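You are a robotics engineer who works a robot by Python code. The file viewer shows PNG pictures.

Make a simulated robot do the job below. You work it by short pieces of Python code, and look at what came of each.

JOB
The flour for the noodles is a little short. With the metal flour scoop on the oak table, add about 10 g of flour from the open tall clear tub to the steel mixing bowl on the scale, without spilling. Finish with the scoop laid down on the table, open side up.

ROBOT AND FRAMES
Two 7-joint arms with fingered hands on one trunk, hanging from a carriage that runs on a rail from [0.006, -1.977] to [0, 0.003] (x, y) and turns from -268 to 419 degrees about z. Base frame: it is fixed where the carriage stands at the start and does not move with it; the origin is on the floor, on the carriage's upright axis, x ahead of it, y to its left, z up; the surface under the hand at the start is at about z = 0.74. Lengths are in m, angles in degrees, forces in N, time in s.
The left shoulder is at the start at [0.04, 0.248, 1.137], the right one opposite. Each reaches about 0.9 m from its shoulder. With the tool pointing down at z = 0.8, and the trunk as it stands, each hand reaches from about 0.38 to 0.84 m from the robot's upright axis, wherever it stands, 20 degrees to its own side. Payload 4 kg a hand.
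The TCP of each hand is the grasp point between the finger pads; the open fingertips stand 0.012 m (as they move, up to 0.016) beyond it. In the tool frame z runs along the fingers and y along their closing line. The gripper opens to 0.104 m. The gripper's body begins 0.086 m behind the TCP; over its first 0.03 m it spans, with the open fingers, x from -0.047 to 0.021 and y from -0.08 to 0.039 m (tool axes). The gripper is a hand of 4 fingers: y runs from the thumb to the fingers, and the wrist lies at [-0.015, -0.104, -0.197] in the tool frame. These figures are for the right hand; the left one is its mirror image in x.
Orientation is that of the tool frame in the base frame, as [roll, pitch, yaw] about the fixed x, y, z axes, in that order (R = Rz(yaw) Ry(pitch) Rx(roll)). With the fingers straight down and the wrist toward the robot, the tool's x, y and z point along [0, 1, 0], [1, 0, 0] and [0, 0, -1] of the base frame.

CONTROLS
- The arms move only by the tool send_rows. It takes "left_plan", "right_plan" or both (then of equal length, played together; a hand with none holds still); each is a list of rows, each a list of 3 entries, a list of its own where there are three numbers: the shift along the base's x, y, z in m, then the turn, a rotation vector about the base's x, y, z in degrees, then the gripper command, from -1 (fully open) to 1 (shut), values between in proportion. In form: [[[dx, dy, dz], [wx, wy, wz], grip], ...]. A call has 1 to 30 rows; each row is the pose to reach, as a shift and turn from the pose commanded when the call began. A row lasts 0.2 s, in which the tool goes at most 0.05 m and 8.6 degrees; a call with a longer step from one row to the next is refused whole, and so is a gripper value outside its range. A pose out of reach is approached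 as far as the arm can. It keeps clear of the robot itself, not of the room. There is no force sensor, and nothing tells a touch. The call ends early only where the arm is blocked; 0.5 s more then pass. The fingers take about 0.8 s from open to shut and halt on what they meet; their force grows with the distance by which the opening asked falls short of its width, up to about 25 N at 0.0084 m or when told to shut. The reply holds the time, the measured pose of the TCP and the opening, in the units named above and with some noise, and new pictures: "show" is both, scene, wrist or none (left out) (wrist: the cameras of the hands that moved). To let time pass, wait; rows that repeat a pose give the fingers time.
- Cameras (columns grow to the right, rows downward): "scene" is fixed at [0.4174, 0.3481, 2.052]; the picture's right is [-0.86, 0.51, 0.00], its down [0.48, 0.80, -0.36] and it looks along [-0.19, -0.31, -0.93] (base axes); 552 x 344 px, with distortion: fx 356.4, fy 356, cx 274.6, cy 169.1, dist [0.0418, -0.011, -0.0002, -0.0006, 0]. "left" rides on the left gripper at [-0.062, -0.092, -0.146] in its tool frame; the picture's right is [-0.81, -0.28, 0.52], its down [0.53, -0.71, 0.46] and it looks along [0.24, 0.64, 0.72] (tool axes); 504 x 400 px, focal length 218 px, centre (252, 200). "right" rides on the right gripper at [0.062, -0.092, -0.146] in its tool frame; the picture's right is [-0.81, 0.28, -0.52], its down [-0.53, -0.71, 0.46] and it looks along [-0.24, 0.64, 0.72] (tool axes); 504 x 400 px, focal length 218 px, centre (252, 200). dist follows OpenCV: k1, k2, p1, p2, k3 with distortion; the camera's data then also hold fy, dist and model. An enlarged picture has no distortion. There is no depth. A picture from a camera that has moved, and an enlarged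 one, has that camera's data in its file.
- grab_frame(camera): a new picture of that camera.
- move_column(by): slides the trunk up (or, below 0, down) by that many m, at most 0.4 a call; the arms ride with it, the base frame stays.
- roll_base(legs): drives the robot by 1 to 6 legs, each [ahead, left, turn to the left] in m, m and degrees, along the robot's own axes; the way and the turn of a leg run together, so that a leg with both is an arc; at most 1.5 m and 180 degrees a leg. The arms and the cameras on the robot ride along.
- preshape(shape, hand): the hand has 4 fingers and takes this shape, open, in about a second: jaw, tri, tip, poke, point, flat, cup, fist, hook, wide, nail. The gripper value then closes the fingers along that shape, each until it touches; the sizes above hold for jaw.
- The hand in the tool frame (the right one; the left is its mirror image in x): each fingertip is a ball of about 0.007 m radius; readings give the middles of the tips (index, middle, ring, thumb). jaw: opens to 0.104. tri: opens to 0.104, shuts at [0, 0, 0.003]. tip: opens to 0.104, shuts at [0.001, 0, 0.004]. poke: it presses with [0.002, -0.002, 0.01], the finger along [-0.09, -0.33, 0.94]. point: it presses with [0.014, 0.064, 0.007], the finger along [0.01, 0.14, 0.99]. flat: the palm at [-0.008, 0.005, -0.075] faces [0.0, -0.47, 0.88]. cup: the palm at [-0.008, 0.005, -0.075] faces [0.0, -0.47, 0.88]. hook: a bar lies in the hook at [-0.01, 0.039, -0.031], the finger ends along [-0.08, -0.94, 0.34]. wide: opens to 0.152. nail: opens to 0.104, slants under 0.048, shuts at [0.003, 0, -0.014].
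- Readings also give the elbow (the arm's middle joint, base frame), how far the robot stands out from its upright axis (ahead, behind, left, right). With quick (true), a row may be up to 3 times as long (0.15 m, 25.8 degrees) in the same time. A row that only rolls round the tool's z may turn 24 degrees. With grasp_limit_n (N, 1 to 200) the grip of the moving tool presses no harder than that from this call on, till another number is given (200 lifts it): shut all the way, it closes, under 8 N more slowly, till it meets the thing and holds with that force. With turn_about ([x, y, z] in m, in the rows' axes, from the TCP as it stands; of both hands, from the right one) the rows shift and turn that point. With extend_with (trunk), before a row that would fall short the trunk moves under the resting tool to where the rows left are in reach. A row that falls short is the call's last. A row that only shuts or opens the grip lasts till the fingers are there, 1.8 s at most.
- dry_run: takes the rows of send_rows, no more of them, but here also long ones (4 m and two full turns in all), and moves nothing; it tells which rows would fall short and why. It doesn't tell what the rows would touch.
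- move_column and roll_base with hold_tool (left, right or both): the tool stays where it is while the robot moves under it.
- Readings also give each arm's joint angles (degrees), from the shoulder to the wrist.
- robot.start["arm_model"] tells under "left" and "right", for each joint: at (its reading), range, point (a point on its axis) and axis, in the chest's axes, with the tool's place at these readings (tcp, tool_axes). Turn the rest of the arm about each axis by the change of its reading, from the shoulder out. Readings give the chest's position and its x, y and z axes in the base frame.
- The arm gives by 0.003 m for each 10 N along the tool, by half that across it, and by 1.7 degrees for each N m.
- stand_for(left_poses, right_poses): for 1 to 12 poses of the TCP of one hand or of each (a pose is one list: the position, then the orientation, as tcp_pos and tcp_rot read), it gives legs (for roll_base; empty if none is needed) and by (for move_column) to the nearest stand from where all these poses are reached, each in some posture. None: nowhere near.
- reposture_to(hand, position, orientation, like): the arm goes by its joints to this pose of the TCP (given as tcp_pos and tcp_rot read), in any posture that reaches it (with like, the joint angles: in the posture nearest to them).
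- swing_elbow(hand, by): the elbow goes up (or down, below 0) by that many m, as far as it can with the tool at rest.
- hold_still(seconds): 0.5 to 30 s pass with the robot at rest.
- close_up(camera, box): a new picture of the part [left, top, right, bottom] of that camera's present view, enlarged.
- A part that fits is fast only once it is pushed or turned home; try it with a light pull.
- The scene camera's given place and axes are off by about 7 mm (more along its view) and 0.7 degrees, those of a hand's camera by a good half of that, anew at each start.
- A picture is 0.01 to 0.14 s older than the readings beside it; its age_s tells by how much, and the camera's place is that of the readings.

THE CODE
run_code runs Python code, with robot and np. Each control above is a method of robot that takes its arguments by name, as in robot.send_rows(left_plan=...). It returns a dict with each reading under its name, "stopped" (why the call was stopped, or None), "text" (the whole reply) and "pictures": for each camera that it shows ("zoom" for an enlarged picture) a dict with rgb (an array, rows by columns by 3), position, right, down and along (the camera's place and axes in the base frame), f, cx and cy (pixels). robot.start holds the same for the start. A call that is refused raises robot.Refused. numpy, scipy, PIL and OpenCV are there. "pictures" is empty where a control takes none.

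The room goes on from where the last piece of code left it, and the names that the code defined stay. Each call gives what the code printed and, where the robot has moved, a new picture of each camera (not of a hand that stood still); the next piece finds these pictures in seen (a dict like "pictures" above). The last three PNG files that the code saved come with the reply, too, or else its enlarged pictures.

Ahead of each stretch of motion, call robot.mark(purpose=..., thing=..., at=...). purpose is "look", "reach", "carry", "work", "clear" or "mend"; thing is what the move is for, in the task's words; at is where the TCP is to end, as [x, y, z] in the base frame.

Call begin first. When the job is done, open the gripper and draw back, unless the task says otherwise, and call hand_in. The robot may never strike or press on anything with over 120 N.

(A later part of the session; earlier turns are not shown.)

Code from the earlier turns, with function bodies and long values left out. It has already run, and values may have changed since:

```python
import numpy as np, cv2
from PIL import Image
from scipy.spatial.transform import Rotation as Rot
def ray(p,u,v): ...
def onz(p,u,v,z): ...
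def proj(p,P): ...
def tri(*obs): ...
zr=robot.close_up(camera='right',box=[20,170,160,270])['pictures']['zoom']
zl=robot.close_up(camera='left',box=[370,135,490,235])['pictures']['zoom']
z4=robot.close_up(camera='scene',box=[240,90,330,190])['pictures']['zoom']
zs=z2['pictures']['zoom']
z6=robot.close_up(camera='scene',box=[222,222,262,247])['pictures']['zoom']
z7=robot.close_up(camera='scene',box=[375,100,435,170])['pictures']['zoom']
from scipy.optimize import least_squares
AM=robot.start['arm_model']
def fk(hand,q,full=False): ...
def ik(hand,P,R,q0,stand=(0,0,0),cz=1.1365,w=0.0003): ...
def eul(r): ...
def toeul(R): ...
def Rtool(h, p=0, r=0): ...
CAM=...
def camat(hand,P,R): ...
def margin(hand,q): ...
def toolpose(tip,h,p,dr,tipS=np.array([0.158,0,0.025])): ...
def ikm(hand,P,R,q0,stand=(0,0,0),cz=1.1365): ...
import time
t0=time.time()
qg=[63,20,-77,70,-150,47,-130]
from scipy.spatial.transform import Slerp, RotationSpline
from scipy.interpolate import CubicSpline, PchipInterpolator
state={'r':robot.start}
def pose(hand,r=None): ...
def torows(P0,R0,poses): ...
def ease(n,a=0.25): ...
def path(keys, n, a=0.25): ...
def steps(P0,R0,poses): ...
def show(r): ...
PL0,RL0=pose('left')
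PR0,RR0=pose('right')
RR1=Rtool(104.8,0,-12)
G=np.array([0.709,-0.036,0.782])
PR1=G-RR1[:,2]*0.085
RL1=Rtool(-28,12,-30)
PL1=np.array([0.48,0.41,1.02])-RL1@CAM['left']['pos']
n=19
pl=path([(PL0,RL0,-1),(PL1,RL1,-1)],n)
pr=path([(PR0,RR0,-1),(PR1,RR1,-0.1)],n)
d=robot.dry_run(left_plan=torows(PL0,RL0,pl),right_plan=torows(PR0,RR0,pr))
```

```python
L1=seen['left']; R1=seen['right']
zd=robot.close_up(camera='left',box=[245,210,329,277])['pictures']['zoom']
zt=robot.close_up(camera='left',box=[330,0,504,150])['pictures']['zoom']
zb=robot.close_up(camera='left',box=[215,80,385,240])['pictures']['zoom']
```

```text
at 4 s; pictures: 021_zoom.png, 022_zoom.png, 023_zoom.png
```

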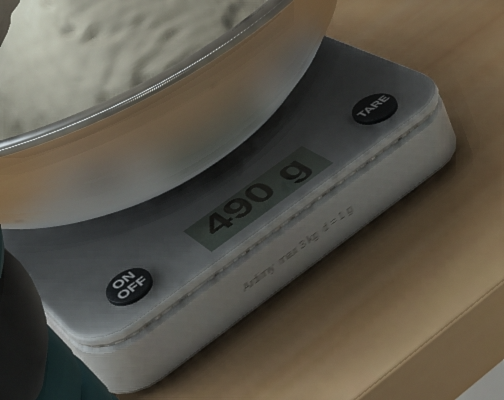

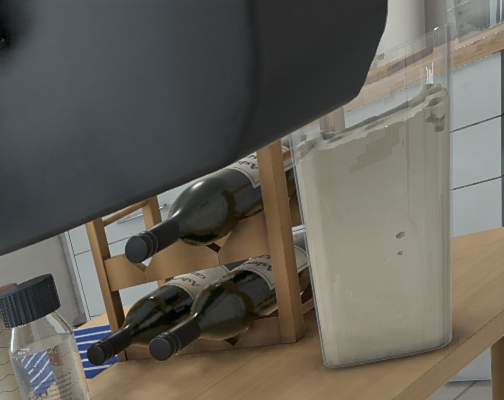

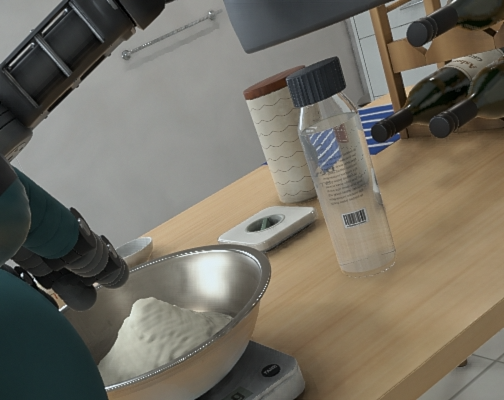

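```python
print('tub bottom',onz(zt,326,368,0.74),onz(zt,440,350,0.74),onz(zt,452,342,0.74))
print('tub bottom corner tri',tri((zt,440,350),(z7,150,328)))
print('tub top far corner',tri((zt,447,22),(z7,354,92)))
print('flour far corner',tri((zt,440,85),(z7,325,122)))
print('bottle top',tri((zb,313,66),(z4,317,220)),'bottom',onz(zb,368,268,0.74))
print('tare',tri((zd,374,109),(zd,374,109.1),(z6,160,190)) if 0 else '', 'onoff',tri((zd,129,287),(z6,160,188)))
for uv in [(178,120),(220,186),(222,91),(295,150)]: print('lid',onz(z4,*uv,0.755))
zt2=robot.close_up(camera='left',box=[410,10,504,85])['pictures']['zoom']
zr2=robot.close_up(camera='right',box=[45,165,255,320])['pictures']['zoom']
zl2=robot.close_up(camera='left',box=[70,305,190,400])['pictures']['zoom']
```

```text
tub bottom [-0.2067  0.0482  0.74  ] [-0.2308  0.1282  0.74  ] [-0.2484  0.1298  0.74  ]
tub bottom corner tri (array([-0.204 ,  0.1271,  0.7487]), [0.011, 0.011])
tub top far corner (array([-0.3047,  0.103 ,  1.0008]), [0.0085, 0.0085])
flour far corner (array([-0.3028,  0.0992,  0.9555]), [0.0073, 0.0073])
bottle top (array([ 0.0986, -0.0161,  0.9581]), [0.0116, 0.0116]) bottom [ 0.09   -0.0142  0.74  ]
tare  onoff (array([0.4089, 0.0711, 0.7732]), [0.0119, 0.0119])
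lid [ 0.1215 -0.2869  0.755 ]
lid [ 0.1227 -0.1873  0.755 ]
lid [ 0.0569 -0.2936  0.755 ]
lid [ 0.0237 -0.182   0.755 ]
at 4 s; pictures: 024_zoom.png, 025_zoom.png, 026_zoom.png
```

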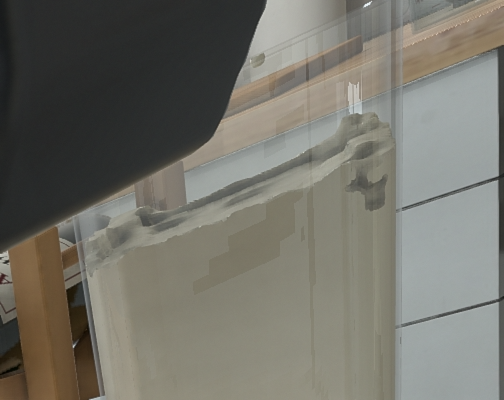

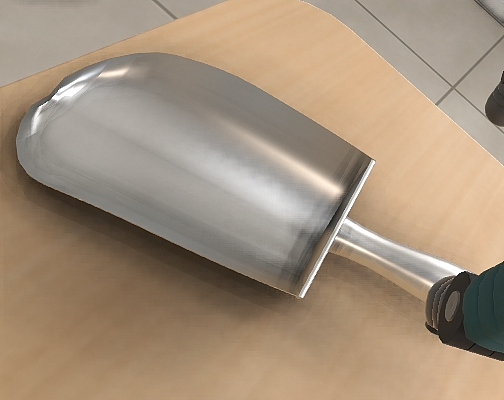

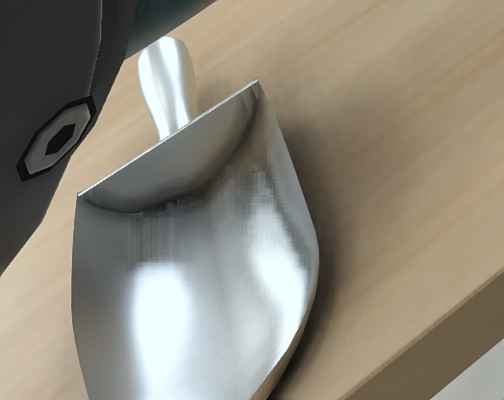

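```python
# bundle adjustment with mount errors per camera (in camera axes)
OBS=[]  # (name, camname, pic, u, v, sigma_px)
def add(name,cam,p,u,v,s=1.5): OBS.append((name,cam,p,u,v,s))
add('A','right',zr,315,168);add('B','right',zr,268,269);add('A','left',zl,231,133);add('B','left',zl,354,203)
add('A','scene',zs,178,181);add('B','scene',zs,263,111)
add('A','right',zr2,374,160);add('B','right',zr2,302,298);add('A','left',zl2,78,194);add('B','left',zl2,258,81)
add('E','right',zr,420,250,4);add('E','left',zl,403,70,4);add('E','scene',zs,151,66,4);add('E','left',zl2,163,55,5)
add('N','right',zr,297,222,4);add('N','left',zl,294,168,4);add('N','scene',zs,218,147,4);add('N','right',zr2,336,232,5);add('N','left',zl2,177,138,8)
add('on','left',zd,129,287,2);add('on','scene',z6,160,184,5)
add('btop','left',zb,313,66,3);add('btop','scene',z4,317,220,3)
CORR={k:np.zeros(6) for k in ('scene','left','right')}
def corr(p,cam,c=None):
    c=CORR[cam] if c is None else c
    M=np.stack([p['right'],p['down'],p['along']],1); U,_,Vt=np.linalg.svd(M); M=U@Vt
    M2=M@Rot.from_rotvec(c[3:]).as_matrix()
    q=dict(p); q.update(position=np.array(p['position'])+M@c[:3],right=M2[:,0],down=M2[:,1],along=M2[:,2]); return q
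def bundle(extra=None,verbose=True):
    names=sorted({o[0] for o in OBS}); X0={}
    for n in names: X0[n]=tri(*[(o[2],o[3],o[4]) for o in OBS if o[0]==n])[0]
    cams=['scene','left','right']; sig={'scene':np.r_[.005,.005,.009,[np.radians(.5)]*3],'left':np.r_[[.003]*3,[np.radians(.3)]*3],'right':np.r_[[.003]*3,[np.radians(.3)]*3]}
    def un(x): return {c:x[6*i:6*i+6] for i,c in enumerate(cams)},{n:x[18+3*i:21+3*i] for i,n in enumerate(names)}
    def f(x):
        C,X=un(x); res=[C[c]/sig[c] for c in cams]
        for n,c,p,u,v,s in OBS:
            dist=np.linalg.norm(X[n]-p['position']); s2=np.hypot(s,p['f']*0.0005/dist)
            res.append((proj(corr(p,c,C[c]),X[n])[0]-[u,v])/s2)
        if extra: res.append(np.atleast_1d(extra(C,X)))
        return np.concatenate(res)
    s=least_squares(f,np.r_[np.zeros(18),np.concatenate([X0[n] for n in names])],x_scale=0.01,loss='soft_l1',f_scale=2)
    C,X=un(s.x); CORR.update(C); cov=np.linalg.inv(s.jac.T@s.jac); sd=np.sqrt(np.diag(cov))
    if verbose:
        for c in cams: print(c,C[c][:3],np.degrees(C[c][3:]))
        for i,n in enumerate(names): print(n,X[n],sd[18+3*i:21+3*i],[round(float(np.linalg.norm(proj(corr(o[2],o[1]),X[n])[0]-o[3:5])),1) for o in OBS if o[0]==n])
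    return X
X=bundle()
ab=X['A']-X['B']; print('width',np.linalg.norm(ab),'roll',np.degrees(np.arcsin(ab[2]/np.linalg.norm(ab))),'heading',np.degrees(np.arctan2(ab[1],ab[0]))+90)
u=X['N']-X['E']; print(np.linalg.norm(u),np.degrees(np.arctan2(u[1],u[0])),np.degrees(np.arcsin(-u[2]/np.linalg.norm(u))), (X['A']+X['B'])/2-X['N'])
```

```text
scene [ 0.0029 -0.0001  0.0015] [0.0831 0.8333 0.0803]
left [-0.0016 -0.0007 -0.0012] [-0.0293 -0.1132  0.0719]
right [-0.0008 -0.0003  0.0037] [-0.2647  0.3051 -0.24  ]
A [0.7385 0.0037 0.7854] [0.0025 0.0022 0.003 ] [0.4, 0.7, 0.2, 0.8, 0.4]
B [ 0.6725 -0.0139  0.7705] [0.0022 0.0022 0.0031] [0.8, 1.2, 0.8, 1.7, 0.2]
E [ 0.7255 -0.0827  0.7748] [0.003  0.0031 0.0043] [2.7, 2.7, 0.6, 2.2]
N [ 0.7063 -0.0075  0.7721] [0.0028 0.0025 0.0042] [0.5, 1.5, 4.0, 5.1, 3.6]
btop [ 0.088  -0.0143  0.9585] [0.0048 0.0047 0.0039] [1.0, 1.1]
on [0.3999 0.0757 0.7753] [0.0022 0.0032 0.0034] [0.1, 0.3]
width 0.06987677481198343 roll 12.331011822533458 heading 104.96752781582086
0.07764682893162596 104.31554868372213 1.9867007594013157 [-0.0008  0.0024  0.0058]
at 4 s; pictures: none, as the robot has not moved
```

```python
G=np.array([0.7140,-0.0385,0.7715]); RG=Rtool(104.8,0,-12)
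P0,R0=pose('right')
pr=path([(P0,R0,-0.1),(G,RG,-0.1)],6)
print(steps(P0,R0,pr))
robot.mark(purpose='reach',thing='metal flour scoop',at=G.tolist())
r=robot.send_rows(right_plan=torows(P0,R0,pr),show='wrist'); show(r)
zr3=robot.close_up(camera='right',box=[130,130,330,290])['pictures']['zoom']
zl3=robot.close_up(camera='left',box=[70,280,190,400])['pictures']['zoom']
zs3=robot.close_up(camera='scene',box=[100,220,190,302])['pictures']['zoom']
```

```text
(np.float64(0.02), np.float64(0.04))
{'stopped': None, 'time': 6.0, 'left_tcp_pos': [0.4476, 0.2536, 0.928], 'left_tcp_rot': [150.0, 11.7, -28.0], 'left_joint angles': [45.4, 46.1, -35.2, 79.1, 127.1, -110.6, -73.4], 'left_elbow': [0.2255, 0.4688, 0.9884], 'right_tcp_pos': [0.7139, -0.0408, 0.779], 'right_tcp_rot': [168.2, 0.1, 104.9], 'right_gripper_width': 0.0582, 'right_fingertips': [[0.0063, 0.0363, 0.0038], [-0.011, 0.0361, 0.0041], [-0.027, 0.0373, -0.0004], [-0.003, -0.038, 0.0024]], 'right_joint angles': [64.6, 19.8, -79.6, 68.6, -148.5, 44.9, -129.7], 'right_elbow': [0.3293, -0.3289, 1.0088], 'robot x, y, heading': [0.0041, -0.0006, 0.2], 'chest position': [-0.0007, -0.0003, 1.1377]}
at 6 s; pictures: scene, right, 028_zoom.png, 029_zoom.png, 030_zoom.png
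```

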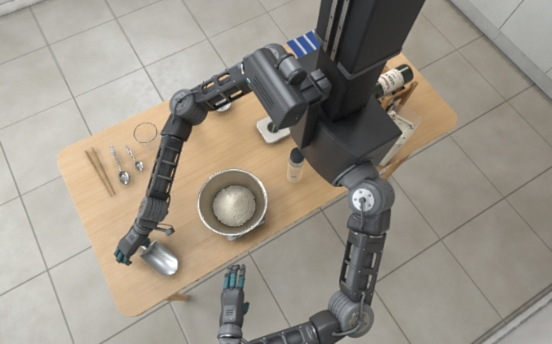

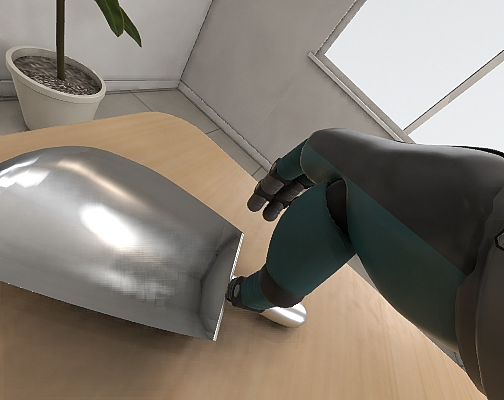

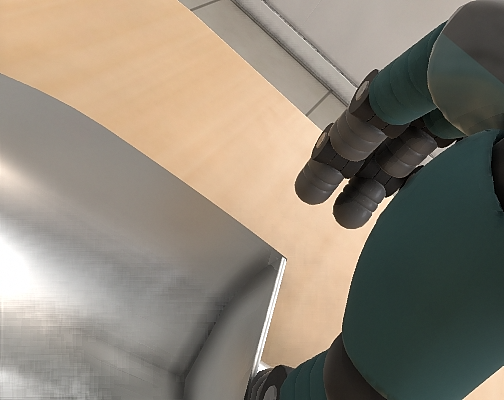

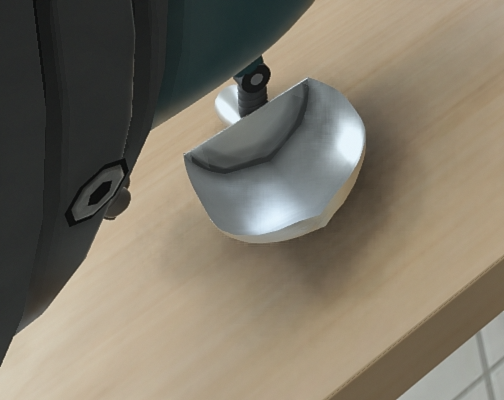

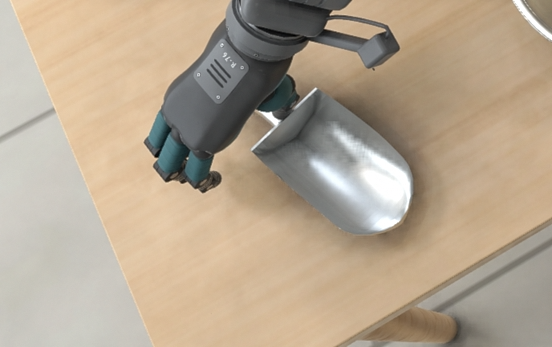

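```python
print(r['text'])
R2=seen['right']
zr4=robot.close_up(camera='right',box=[190,220,330,350])['pictures']['zoom']
zl4=robot.close_up(camera='left',box=[85,280,169,347])['pictures']['zoom']
zs4=robot.close_up(camera='scene',box=[110,222,190,282])['pictures']['zoom']
A2=tri((corr(zr3,'right'),285,258),(corr(zl3,'left'),184,155),(corr(zs3,'scene'),252,151))
B2=tri((corr(R2,'right'),215,340),(corr(zl3,'left'),308,78),(corr(zs3,'scene'),316,88))
print(A2,B2,np.linalg.norm(A2[0]-B2[0]))
P,R=pose('right')
print('tips',[(P+R@np.array(t)).round(4) for t in r['right_fingertips']])
print('A,B tool',R.T@(A2[0]-P),R.T@(B2[0]-P))
```

```text
time: 6.0
left_tcp_pos: [0.4476, 0.2536, 0.928]
left_tcp_rot: [150.0, 11.7, -28.0]
left_gripper_width: 0.1038
left_shape: jaw
left_fingertips: [[-0.006, 0.0578, 0.0028], [0.011, 0.0589, 0.004], [0.028, 0.0601, 0.0009], [-0.0007, -0.0589, 0.0022]]
left_joint angles: [45.4, 46.1, -35.2, 79.1, 127.1, -110.6, -73.4]
left_elbow: [0.2255, 0.4688, 0.9884]
right_tcp_pos: [0.7139, -0.0408, 0.779]
right_tcp_rot: [168.2, 0.1, 104.9]
right_gripper_width: 0.0582
right_shape: jaw
right_fingertips: [[0.0063, 0.0363, 0.0038], [-0.011, 0.0361, 0.0041], [-0.027, 0.0373, -0.0004], [-0.003, -0.038, 0.0024]]
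right_joint angles: [64.6, 19.8, -79.6, 68.6, -148.5, 44.9, -129.7]
right_elbow: [0.3293, -0.3289, 1.0088]
right joints allow a turn about the tool's z of: [80.0, -20.0]
trunk travel left (down, up): [-0.339, 0.424]
robot x, y, heading: [0.0041, -0.0006, 0.2]
stands out: [0.778, 0.094, 0.549, 0.406]
chest position: [-0.0007, -0.0003, 1.1377]
chest axes: [[1.0, -0.0002, 0.0006], [0.0002, 1.0, -0.0005], [-0.0006, 0.0005, 1.0]]
(array([ 0.7094, -0.0286,  0.7852]), [0.0009, 0.0013, 0.0005]) (array([ 0.6459, -0.0537,  0.768 ]), [0.0018, 0.0016, 0.0003]) 0.07044422181942206
tips [array([ 0.7474, -0.0254,  0.7827]), array([ 0.7517, -0.0421,  0.7824]), array([ 0.756 , -0.0575,  0.7871]), array([ 0.6792, -0.0532,  0.7689])]
A,B tool [ 0.013   0.0001 -0.0064] [ 0.005  -0.0698 -0.0033]
at 6 s; pictures: 032_zoom.png, 033_zoom.png, 034_zoom.png
```

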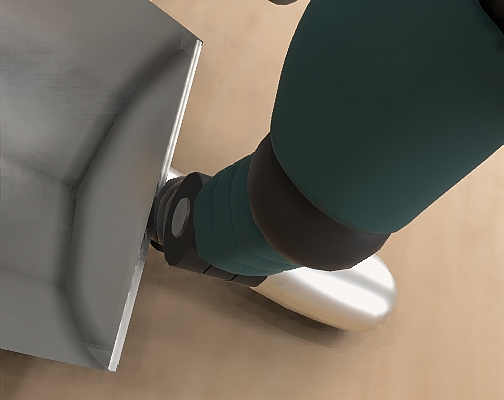

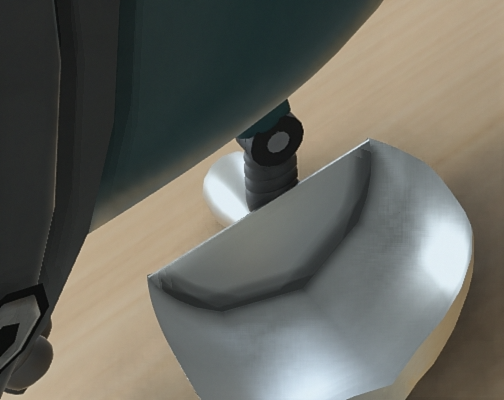

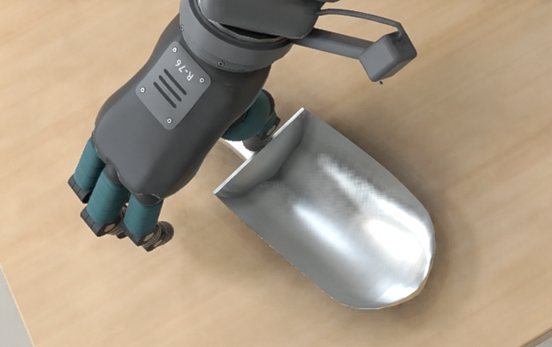

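```python
robot.mark(purpose='mend',thing='metal flour scoop',at=[0.714,-0.0385,0.822])
rows=[[[0,0,z],[0,0,0],-0.1] for z in (0.007,0.013,0.02,0.029,0.04,0.05)]
r=robot.send_rows(right_plan=rows); show(r)
time.sleep(1.0)
zr5=robot.close_up(camera='right',box=[120,190,320,350])['pictures']['zoom']
zl5=robot.close_up(camera='left',box=[75,285,195,385])['pictures']['zoom']
zs5=robot.close_up(camera='scene',box=[110,222,190,282])['pictures']['zoom']
```

```text
{'stopped': None, 'time': 7.7, 'left_tcp_pos': [0.4466, 0.2565, 0.9277], 'left_tcp_rot': [150.0, 11.7, -28.0], 'left_joint angles': [45.5, 46.2, -35.1, 79.1, 127.1, -110.6, -73.3], 'left_elbow': [0.2255, 0.4688, 0.9884], 'right_tcp_pos': [0.7139, -0.0381, 0.821], 'right_tcp_rot': [167.9, 0.2, 104.7], 'right_gripper_width': 0.0569, 'right_fingertips': [[0.0063, 0.0363, 0.0038], [-0.011, 0.0361, 0.0041], [-0.027, 0.0373, -0.0004], [-0.0003, -0.0361, 0.0024]], 'right_joint angles': [67.7, 21.5, -78.8, 73.1, -146.2, 49.1, -130.0], 'right_elbow': [0.3299, -0.337, 1.0244], 'robot x, y, heading': [0.0041, -0.0006, 0.2], 'chest position': [-0.0007, 0.0011, 1.1384]}
at 8 s; pictures: scene, right, 036_zoom.png, 037_zoom.png, 038_zoom.png
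```

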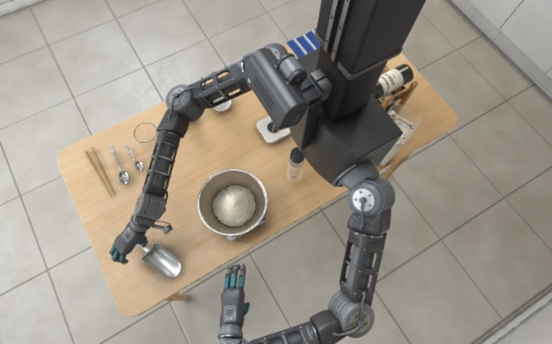

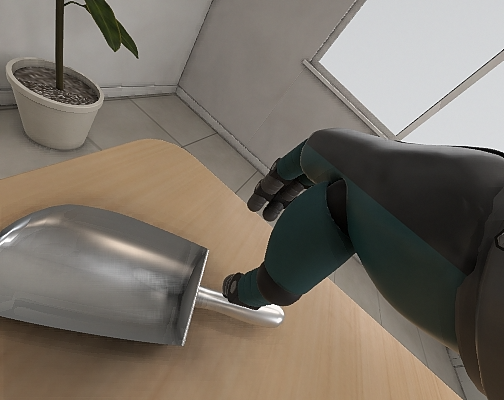

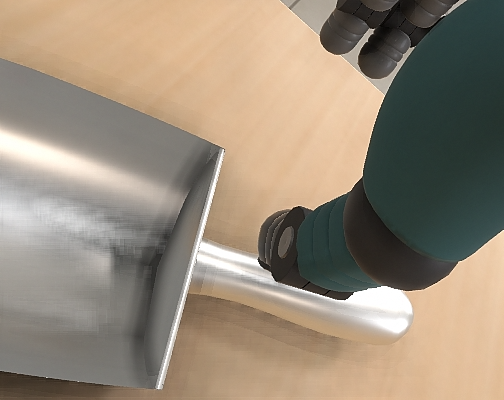

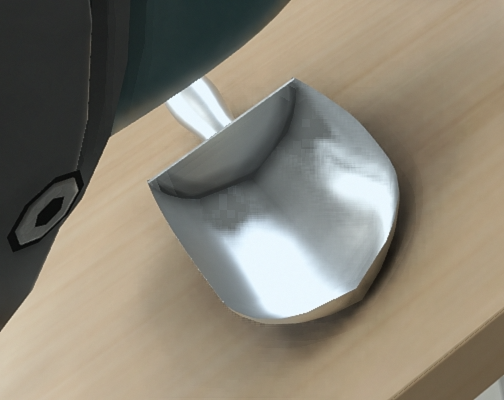

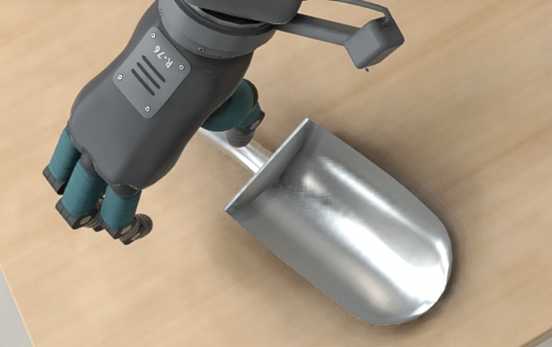

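```python
add('A2','right',zr3,285,258,2);add('A2','left',zl3,184,155);add('A2','scene',zs3,252,151)
add('B2','right',zr4,114,372,3);add('B2','left',zl3,308,78);add('B2','scene',zs3,316,88)
add('A3','right',zr5,223,148);add('A3','left',zl5,148,181);add('A3','scene',zs5,224,210)
add('B3','right',zr5,161,389);add('B3','left',zl5,294,78);add('B3','scene',zs5,308,118)
add('N3','right',zr5,191,268,4);add('N3','left',zl5,218,138,8);add('N3','scene',zs5,264,166,4)
X=bundle()
ab=X['A3']-X['B3']; print('width',np.linalg.norm(ab),'roll',np.degrees(np.arcsin(ab[2]/np.linalg.norm(ab))),'heading',np.degrees(np.arctan2(ab[1],ab[0]))+90)
print('E3',onz(corr(zr5,'right'),384,316,0.775))
zr6=robot.close_up(camera='right',box=[120,190,320,350])['pictures']['zoom']
print(np.abs(zr6['rgb'].astype(int)-zr5['rgb']).mean())
```

```text
scene [ 0.0032 -0.0001  0.0005] [0.1225 0.8548 0.08  ]
left [-0.001  -0.0013 -0.0006] [-0.0336 -0.027   0.1587]
right [-0.0001 -0.0007  0.0048] [-0.4019  0.1673 -0.2524]
A [0.7372 0.0032 0.7861] [0.0024 0.0021 0.0029] [0.4, 0.5, 0.8, 2.1, 1.7]
A2 [ 0.7085 -0.0287  0.7859] [0.0024 0.0023 0.0029] [1.2, 1.2, 0.6]
A3 [ 0.7069 -0.0166  0.7874] [0.0023 0.0022 0.0028] [0.6, 0.2, 0.7]
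B [ 0.6715 -0.0143  0.7713] [0.0021 0.0021 0.0028] [0.8, 1.1, 0.7, 2.5, 1.8]
B2 [ 0.645  -0.0542  0.768 ] [0.0022 0.0025 0.0032] [3.1, 1.9, 0.5]
B3 [ 0.6448 -0.0456  0.7734] [0.0021 0.0023 0.003 ] [0.5, 0.8, 1.5]
E [ 0.7242 -0.0831  0.7753] [0.0029 0.003  0.0041] [2.9, 2.6, 1.3, 2.2]
N [ 0.7052 -0.0079  0.7731] [0.0027 0.0025 0.004 ] [0.9, 1.6, 4.3, 3.9, 2.3]
N3 [ 0.6783 -0.0341  0.7697] [0.003  0.0027 0.0051] [3.3, 16.6, 2.4]
btop [ 0.0862 -0.0146  0.958 ] [0.0047 0.0045 0.0039] [1.4, 1.5]
on [0.3988 0.0754 0.7751] [0.0021 0.003  0.0032] [0.2, 0.7]
width 0.06991533016756558 roll 11.566213963704278 heading 115.08318517241892
E3 [ 0.708  -0.1023  0.775 ]
7.223959986772487
at 8 s; pictures: 040_zoom.png
```

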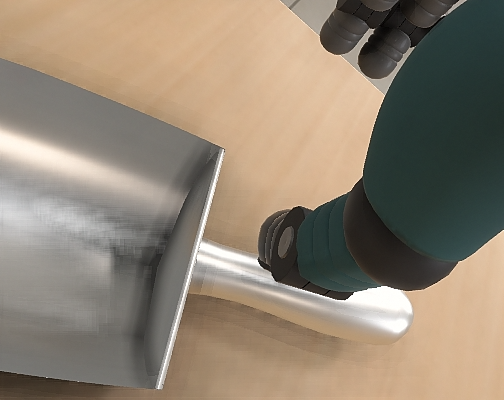

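```python
G=np.array([0.6913,-0.0631,0.772]); RG=Rtool(114.3,0,-12)
P0,R0=np.array([0.7140,-0.0385,0.8215]),Rtool(104.8,0,-12)
pr=path([(P0,R0,-0.1),(G-RG[:,2]*0.032+np.array([0.003,0.002,0]),RG,-0.1),(G,RG,-0.1)],7)
print(steps(P0,R0,pr)); rows=torows(P0,R0,pr)
d=robot.dry_run(right_plan=rows); print(d['text'][:100])
if d['text'].startswith('every row'):
    robot.mark(purpose='reach',thing='metal flour scoop',at=G.tolist())
    r=robot.send_rows(right_plan=rows); show(r)
    zr7=robot.close_up(camera='right',box=[130,130,330,290])['pictures']['zoom']
    zs7=robot.close_up(camera='scene',box=[110,222,190,282])['pictures']['zoom']
    print(proj(corr(zr7,'right'),[X['A3'],X['B3'],G]))
```

```text
(np.float64(0.0152), np.float64(2.67))
every row is in reach
right fingertips at the last pose, as now bent (base frame): [[0.721, -0.043, 
{'stopped': None, 'time': 9.3, 'left_tcp_pos': [0.4466, 0.2566, 0.9277], 'left_tcp_rot': [150.0, 11.7, -28.0], 'left_joint angles': [45.4, 46.1, -35.2, 79.1, 127.1, -110.6, -73.4], 'left_elbow': [0.2251, 0.4716, 0.987], 'right_tcp_pos': [0.6906, -0.0643, 0.7729], 'right_tcp_rot': [168.0, 0.0, 114.5], 'right_gripper_width': 0.0569, 'right_fingertips': [[0.0063, 0.0363, 0.0038], [-0.011, 0.0361, 0.0041], [-0.027, 0.0373, -0.0004], [-0.0003, -0.0361, 0.0024]], 'right_joint angles': [63.4, 27.6, -80.3, 75.4, -140.6, 38.2, -141.2], 'right_elbow': [0.3106, -0.3725, 1.0077], 'robot x, y, heading': [0.0041, -0.0006, 0.2], 'chest position': [0.0003, -0.0004, 1.1391]}
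[[261.401  130.6067]
 [174.9202 313.6896]
 [305.5627 279.0147]]
at 9 s; pictures: scene, right, 043_zoom.png, 044_zoom.png
```

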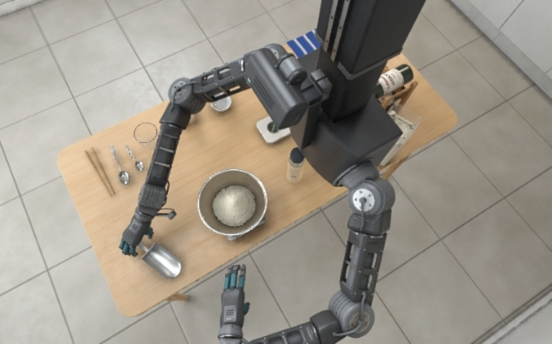

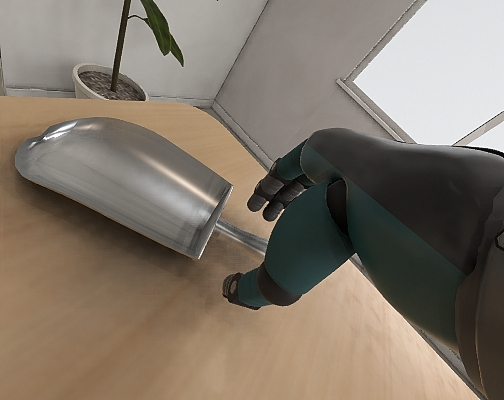

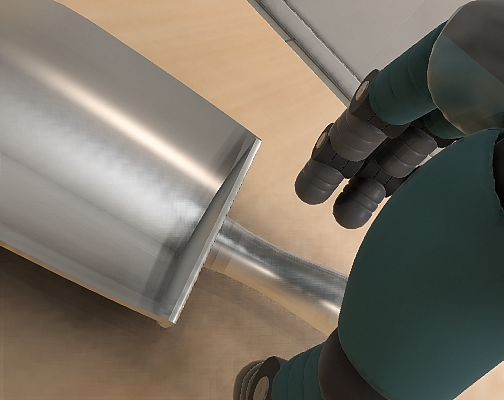

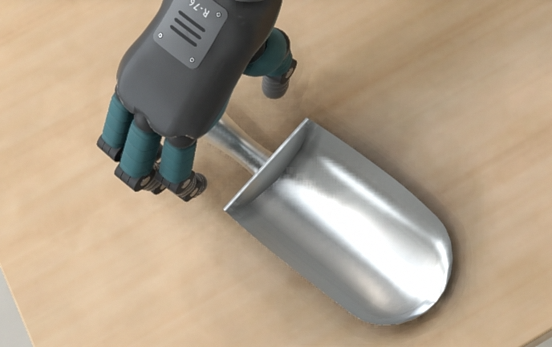

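```python
def intool(p,hand='right'):
    # the same picture, with the camera expressed in the tool frame (nominal mount)
    c=MOUNT[hand]; q=dict(p); q.update(position=c['pos'],right=c['right'],down=c['down'],along=c['along']); return q
MOUNT=CAM
zt7=intool(zr7)
print('nominal',proj(zt7,r['right_fingertips']).round(1).tolist())
print('corr',proj(corr(zt7,'right'),r['right_fingertips']).round(1).tolist())
P,R=pose('right'); print('mount from data',R.T@(zr7['position']-P),R.T@zr7['right'],R.T@zr7['down'],R.T@zr7['along'])
def solveAB(p,ua,ub,roll0=0):
    oa,da=ray(p,*ua); ob,db=ray(p,*ub)
    def f(x):
        a=oa+da*x[0]; b=ob+db*x[1]; v=a-b
        return [(np.linalg.norm(v)-0.0699)*1000,(np.degrees(np.arcsin(-v[2]/np.linalg.norm(v)))-roll0)]
    s=least_squares(f,[0.19,0.16]); return oa+da*s.x[0],ob+db*s.x[1]
for q in (zt7,corr(zt7,'right')):
    a_,b_=solveAB(q,(261,139),(174,324)); print(a_,b_,(a_+b_)/2)
```

```text
nominal [[315.6, 190.6], [351.5, 215.0], [391.7, 229.2], [270.5, 382.6]]
corr [[314.4, 188.9], [351.0, 214.0], [392.0, 228.7], [267.3, 386.9]]
mount from data [ 0.0632 -0.091  -0.1451] [-0.8116  0.2721 -0.5169] [-0.5303 -0.7145  0.4563] [-0.2452  0.6446  0.7242]
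[ 0.0361  0.0311 -0.0093] [ 0.0352 -0.0388 -0.0093] [ 0.0356 -0.0039 -0.0093]
[ 0.0341  0.0341 -0.0053] [ 0.0333 -0.0358 -0.0053] [ 0.0337 -0.0009 -0.0053]
at 9 s; pictures: none, as the robot has not moved
```

```python
robot.mark(purpose='reach',thing='metal flour scoop',at=G.tolist())
r=robot.send_rows(right_plan=[[[0,0,0],[0,0,0],1]]); show(r)
g0=robot.grab_frame(camera='right')['pictures']['right']
zg0=robot.close_up(camera='right',box=[130,130,330,290])['pictures']['zoom']
```

```text
{'stopped': None, 'time': 11.8, 'left_tcp_pos': [0.4467, 0.2564, 0.9276], 'left_tcp_rot': [150.0, 11.7, -28.0], 'left_joint angles': [45.4, 46.1, -35.2, 79.1, 127.1, -110.6, -73.4], 'left_elbow': [0.2251, 0.4716, 0.987], 'right_tcp_pos': [0.6909, -0.0647, 0.7733], 'right_tcp_rot': [167.9, -0.1, 114.4], 'right_gripper_width': 0.0037, 'right_fingertips': [[0.006, 0.0035, 0.0035], [-0.011, 0.007, 0.0033], [-0.0265, 0.0027, -0.0003], [0.0002, -0.0087, 0.0018]], 'right_joint angles': [63.4, 27.7, -80.2, 75.5, -140.7, 38.2, -141.1], 'right_elbow': [0.3106, -0.3725, 1.0077], 'robot x, y, heading': [0.0041, -0.0006, 0.2], 'chest position': [0.0003, -0.0005, 1.1391]}
at 12 s; pictures: scene, right, 048_zoom.png
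```

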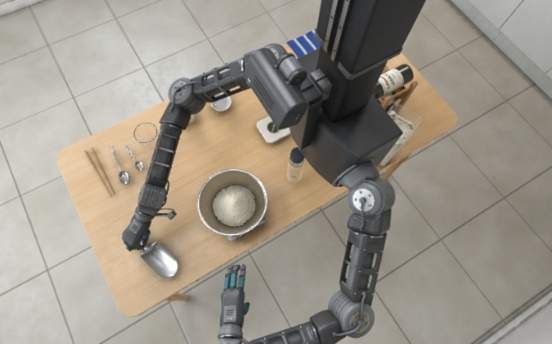

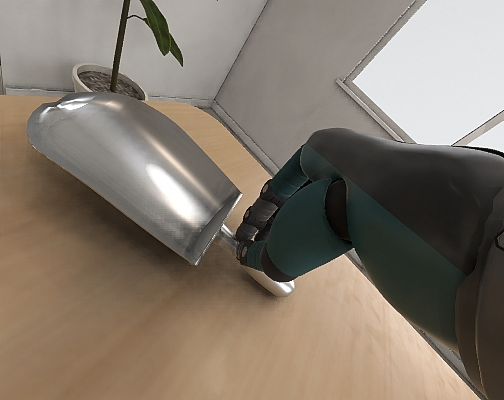

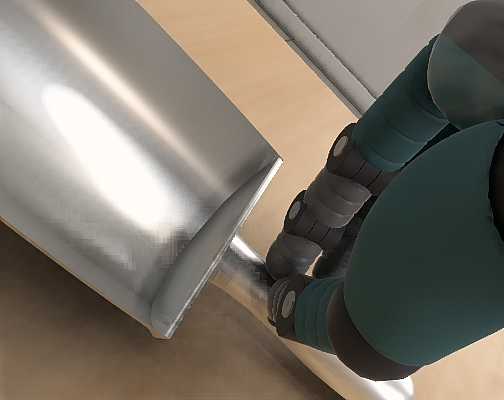

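```python
def big(p,box,name,s=3,marks=None):
    im=Image.fromarray(p['rgb'].astype(np.uint8)).crop(box); im=im.resize((im.width*s,im.height*s),Image.BICUBIC); a=np.array(im)
    for x in range((box[0]//20+1)*20,box[2],20):
        cv2.line(a,(int((x-box[0]+.5)*s),0),(int((x-box[0]+.5)*s),8),(255,0,0),1); cv2.putText(a,str(x),(int((x-box[0])*s)-10,20),0,0.35,(255,0,0),1)
    for y in range((box[1]//20+1)*20,box[3],20):
        cv2.line(a,(0,int((y-box[1]+.5)*s)),(8,int((y-box[1]+.5)*s)),(255,0,0),1); cv2.putText(a,str(y),(10,int((y-box[1])*s)+4),0,0.35,(255,0,0),1)
    if marks is not None:
        for u,v in marks: cv2.circle(a,(int((u-box[0]+.5)*s),int((v-box[1]+.5)*s)),2,(0,255,0),-1)
    Image.fromarray(a).save(name)
q=corr(zt7,'right'); a_,b_=solveAB(q,(261,139),(174,324)); m=(a_+b_)/2; nrm=(a_-b_)/np.linalg.norm(a_-b_)
def onplane(p,u,v,m,n):
    o,d=ray(p,u,v); return o+d*((m-o)@n)/(d@n)
for uv in [(216,242),(270,272),(338,306)]: print('zr7',onplane(q,*uv,m,nrm)-m)
m3=(X['A3']+X['B3'])/2; n3=(X['A3']-X['B3'])/0.0699
for uv in [(195,268),(384,316)]: print('zr5',onplane(corr(zr5,'right'),*uv,m3,n3)-m3)
big(zr7,(150,120,400,360),'a.png'); big(zr6,(140,130,440,400),'b.png')
zl6=robot.close_up(camera='left',box=[70,280,190,400])['pictures']['zoom']
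big(zl6,(100,0,420,300),'c.png',2)
```

```text
zr7 [-0.0039  0.      0.0139]
zr7 [-0.0243  0.0003  0.0133]
zr7 [-0.0502  0.0006  0.0102]
zr5 [ 0.007  -0.0055 -0.0196]
zr5 [ 0.0395 -0.0769 -0.0155]
at 12 s; pictures: a.png, b.png, c.png
```

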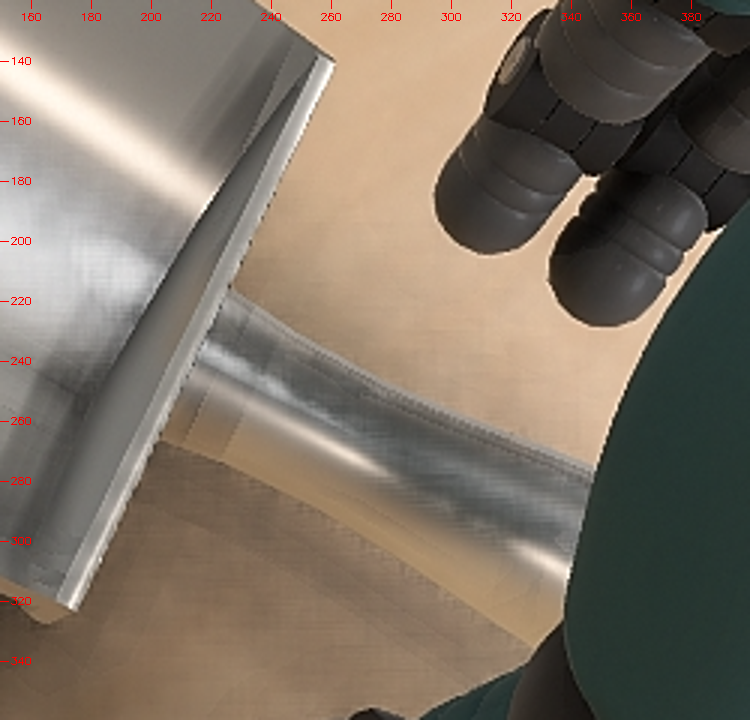

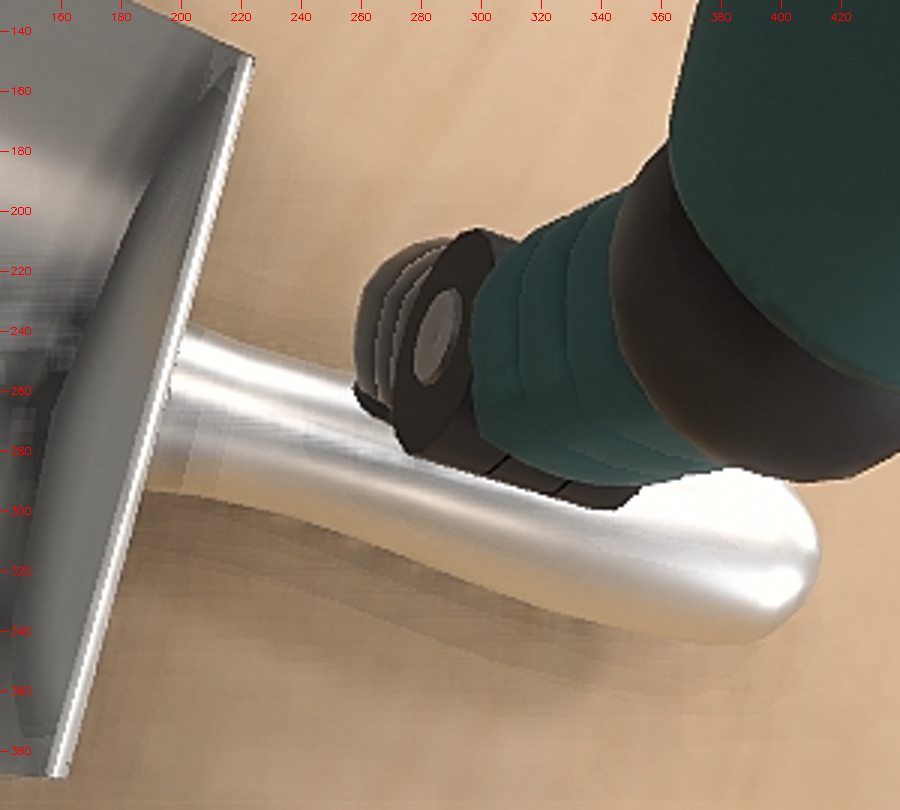

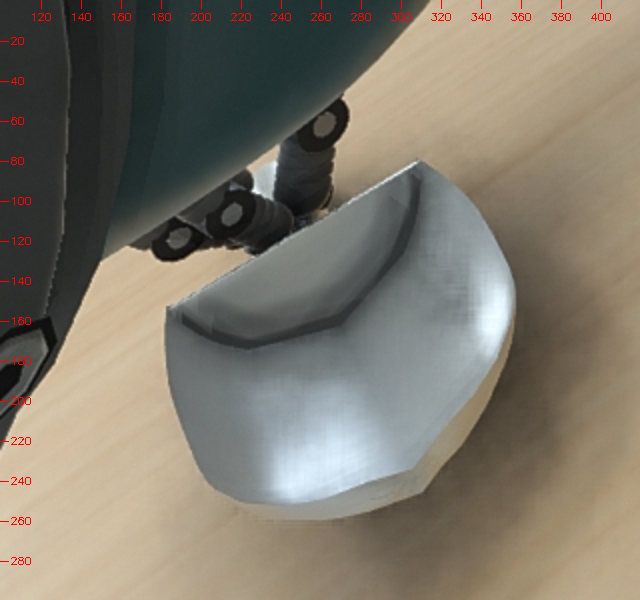

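```python
robot.mark(purpose='mend',thing='metal flour scoop',at=G.tolist())
r=robot.send_rows(right_plan=[[[0,0,0],[0,0,0],g] for g in (0.65,0.2)]); show(r)
time.sleep(0.5)
zr8=robot.close_up(camera='right',box=[130,130,330,290])['pictures']['zoom']
zs8=robot.close_up(camera='scene',box=[110,222,190,282])['pictures']['zoom']
zl8=robot.close_up(camera='left',box=[75,285,195,385])['pictures']['zoom']
```

```text
{'stopped': None, 'time': 13.6, 'left_tcp_pos': [0.4465, 0.2565, 0.9276], 'left_tcp_rot': [150.0, 11.7, -28.0], 'left_joint angles': [45.4, 46.1, -35.2, 79.1, 127.1, -110.6, -73.4], 'left_elbow': [0.2251, 0.4716, 0.987], 'right_tcp_pos': [0.6906, -0.0646, 0.7727], 'right_tcp_rot': [167.9, -0.1, 114.4], 'right_gripper_width': 0.0382, 'right_fingertips': [[0.0064, 0.0274, 0.0028], [-0.0106, 0.0274, 0.0038], [-0.0276, 0.0271, -0.0003], [-0.0003, -0.028, 0.003]], 'right_joint angles': [63.3, 27.7, -80.2, 75.4, -140.7, 38.1, -141.1], 'right_elbow': [0.3106, -0.3725, 1.0077], 'robot x, y, heading': [0.0041, -0.0006, 0.2], 'chest position': [0.0002, -0.0005, 1.1391]}
at 14 s; pictures: scene, right, 052_zoom.png, 053_zoom.png, 054_zoom.png
```

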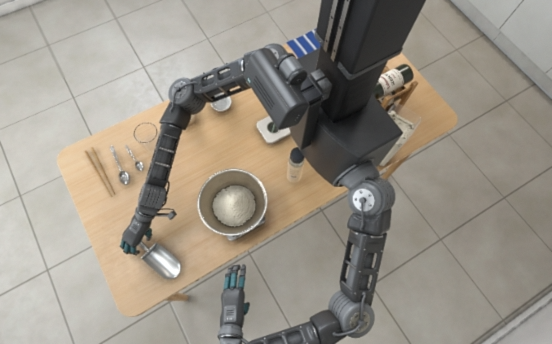

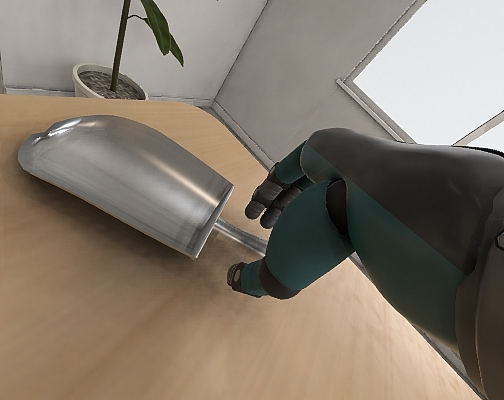

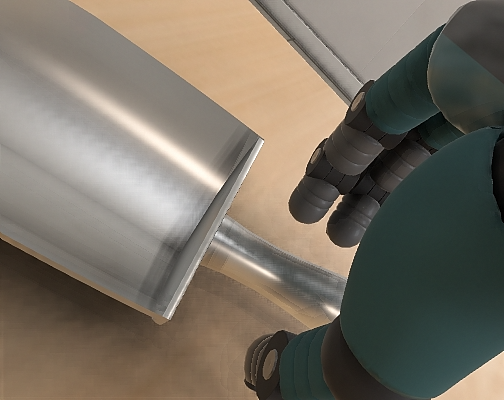

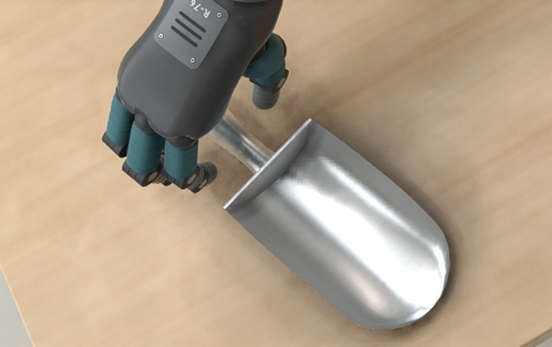

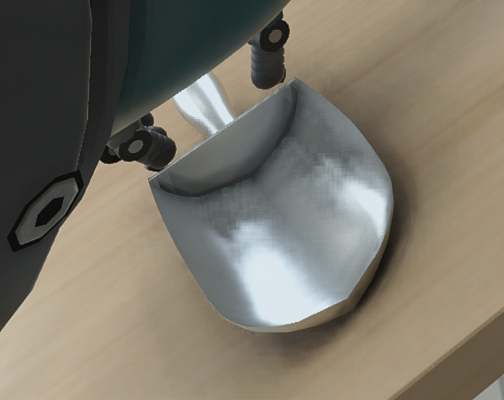

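```python
dz=RG[:,2]*0.009; G2=G+dz
robot.mark(purpose='reach',thing='metal flour scoop',at=G2.tolist())
rows=[[(dz*0.6).tolist(),[0,0,0],0.2],[dz.tolist(),[0,0,0],0.2],[dz.tolist(),[0,0,0],0.45],[dz.tolist(),[0,0,0],0.7],[dz.tolist(),[0,0,0],1]]
r=robot.send_rows(right_plan=rows); show(r)
zr9=robot.close_up(camera='right',box=[130,130,330,290])['pictures']['zoom']
zs9=robot.close_up(camera='scene',box=[110,222,190,282])['pictures']['zoom']
zl9=robot.close_up(camera='left',box=[75,285,195,385])['pictures']['zoom']
```

```text
{'stopped': None, 'time': 16.1, 'left_tcp_pos': [0.4464, 0.2565, 0.9276], 'left_tcp_rot': [150.0, 11.7, -28.0], 'left_joint angles': [45.4, 46.1, -35.2, 79.1, 127.1, -110.6, -73.4], 'left_elbow': [0.2251, 0.4716, 0.987], 'right_tcp_pos': [0.6924, -0.0639, 0.7639], 'right_tcp_rot': [168.0, 0.0, 114.4], 'right_gripper_width': 0.0158, 'right_fingertips': [[0.0044, 0.0142, 0.0018], [-0.011, 0.0138, 0.0028], [-0.0285, 0.0123, 0.0], [0.002, -0.012, 0.0021]], 'right_joint angles': [62.9, 27.0, -80.5, 74.1, -141.0, 37.2, -141.3], 'right_elbow': [0.3107, -0.366, 1.0051], 'robot x, y, heading': [0.0041, -0.0006, 0.2], 'chest position': [0.0001, -0.0005, 1.1391]}
at 16 s; pictures: scene, right, 057_zoom.png, 058_zoom.png, 059_zoom.png
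```

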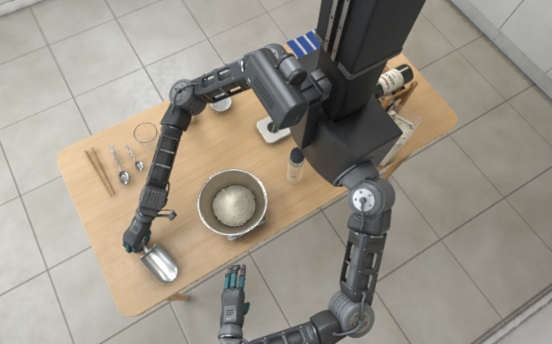

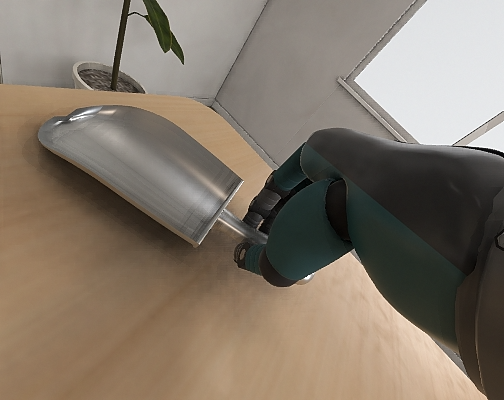

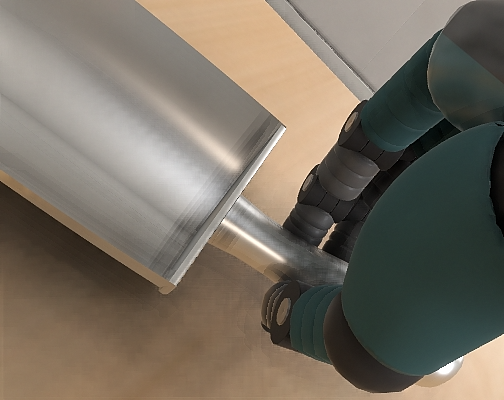

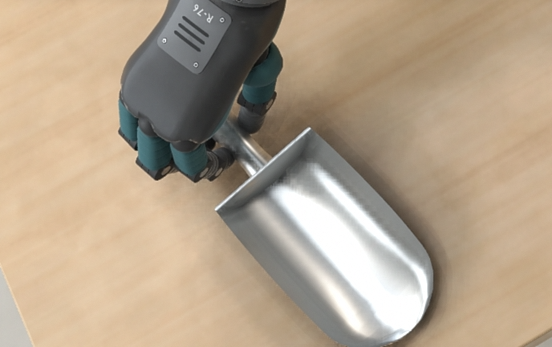

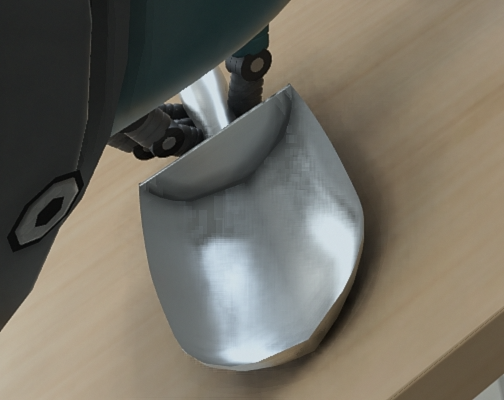

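```python
robot.mark(purpose='carry',thing='metal flour scoop',at=(G2+[0,0,0.05]).tolist())
r=robot.send_rows(right_plan=[[[0,0,z],[0,0,0],1] for z in (0.006,0.016,0.03,0.043,0.05)]); show(r)
time.sleep(0.5)
zr10=robot.close_up(camera='right',box=[25,85,275,285])['pictures']['zoom']
zs10=robot.close_up(camera='scene',box=[110,226,200,296])['pictures']['zoom']
zl10=robot.close_up(camera='left',box=[55,270,195,385])['pictures']['zoom']
```

```text
{'stopped': None, 'time': 17.5, 'left_tcp_pos': [0.4466, 0.2564, 0.9276], 'left_tcp_rot': [150.0, 11.7, -28.0], 'left_joint angles': [45.4, 46.1, -35.2, 79.1, 127.1, -110.6, -73.4], 'left_elbow': [0.2251, 0.4716, 0.987], 'right_tcp_pos': [0.6919, -0.0633, 0.8135], 'right_tcp_rot': [168.0, 0.0, 114.4], 'right_gripper_width': 0.0141, 'right_fingertips': [[0.0051, 0.0138, 0.0045], [-0.011, 0.0138, 0.0028], [-0.0286, 0.0117, -0.0003], [0.002, -0.012, 0.0021]], 'right_joint angles': [66.7, 29.1, -79.5, 79.1, -137.7, 42.2, -141.8], 'right_elbow': [0.3166, -0.3794, 1.0258], 'robot x, y, heading': [0.0041, -0.0006, 0.2], 'chest position': [0.0002, -0.0005, 1.1391]}
at 17 s; pictures: scene, right, 062_zoom.png, 063_zoom.png, 064_zoom.png
```

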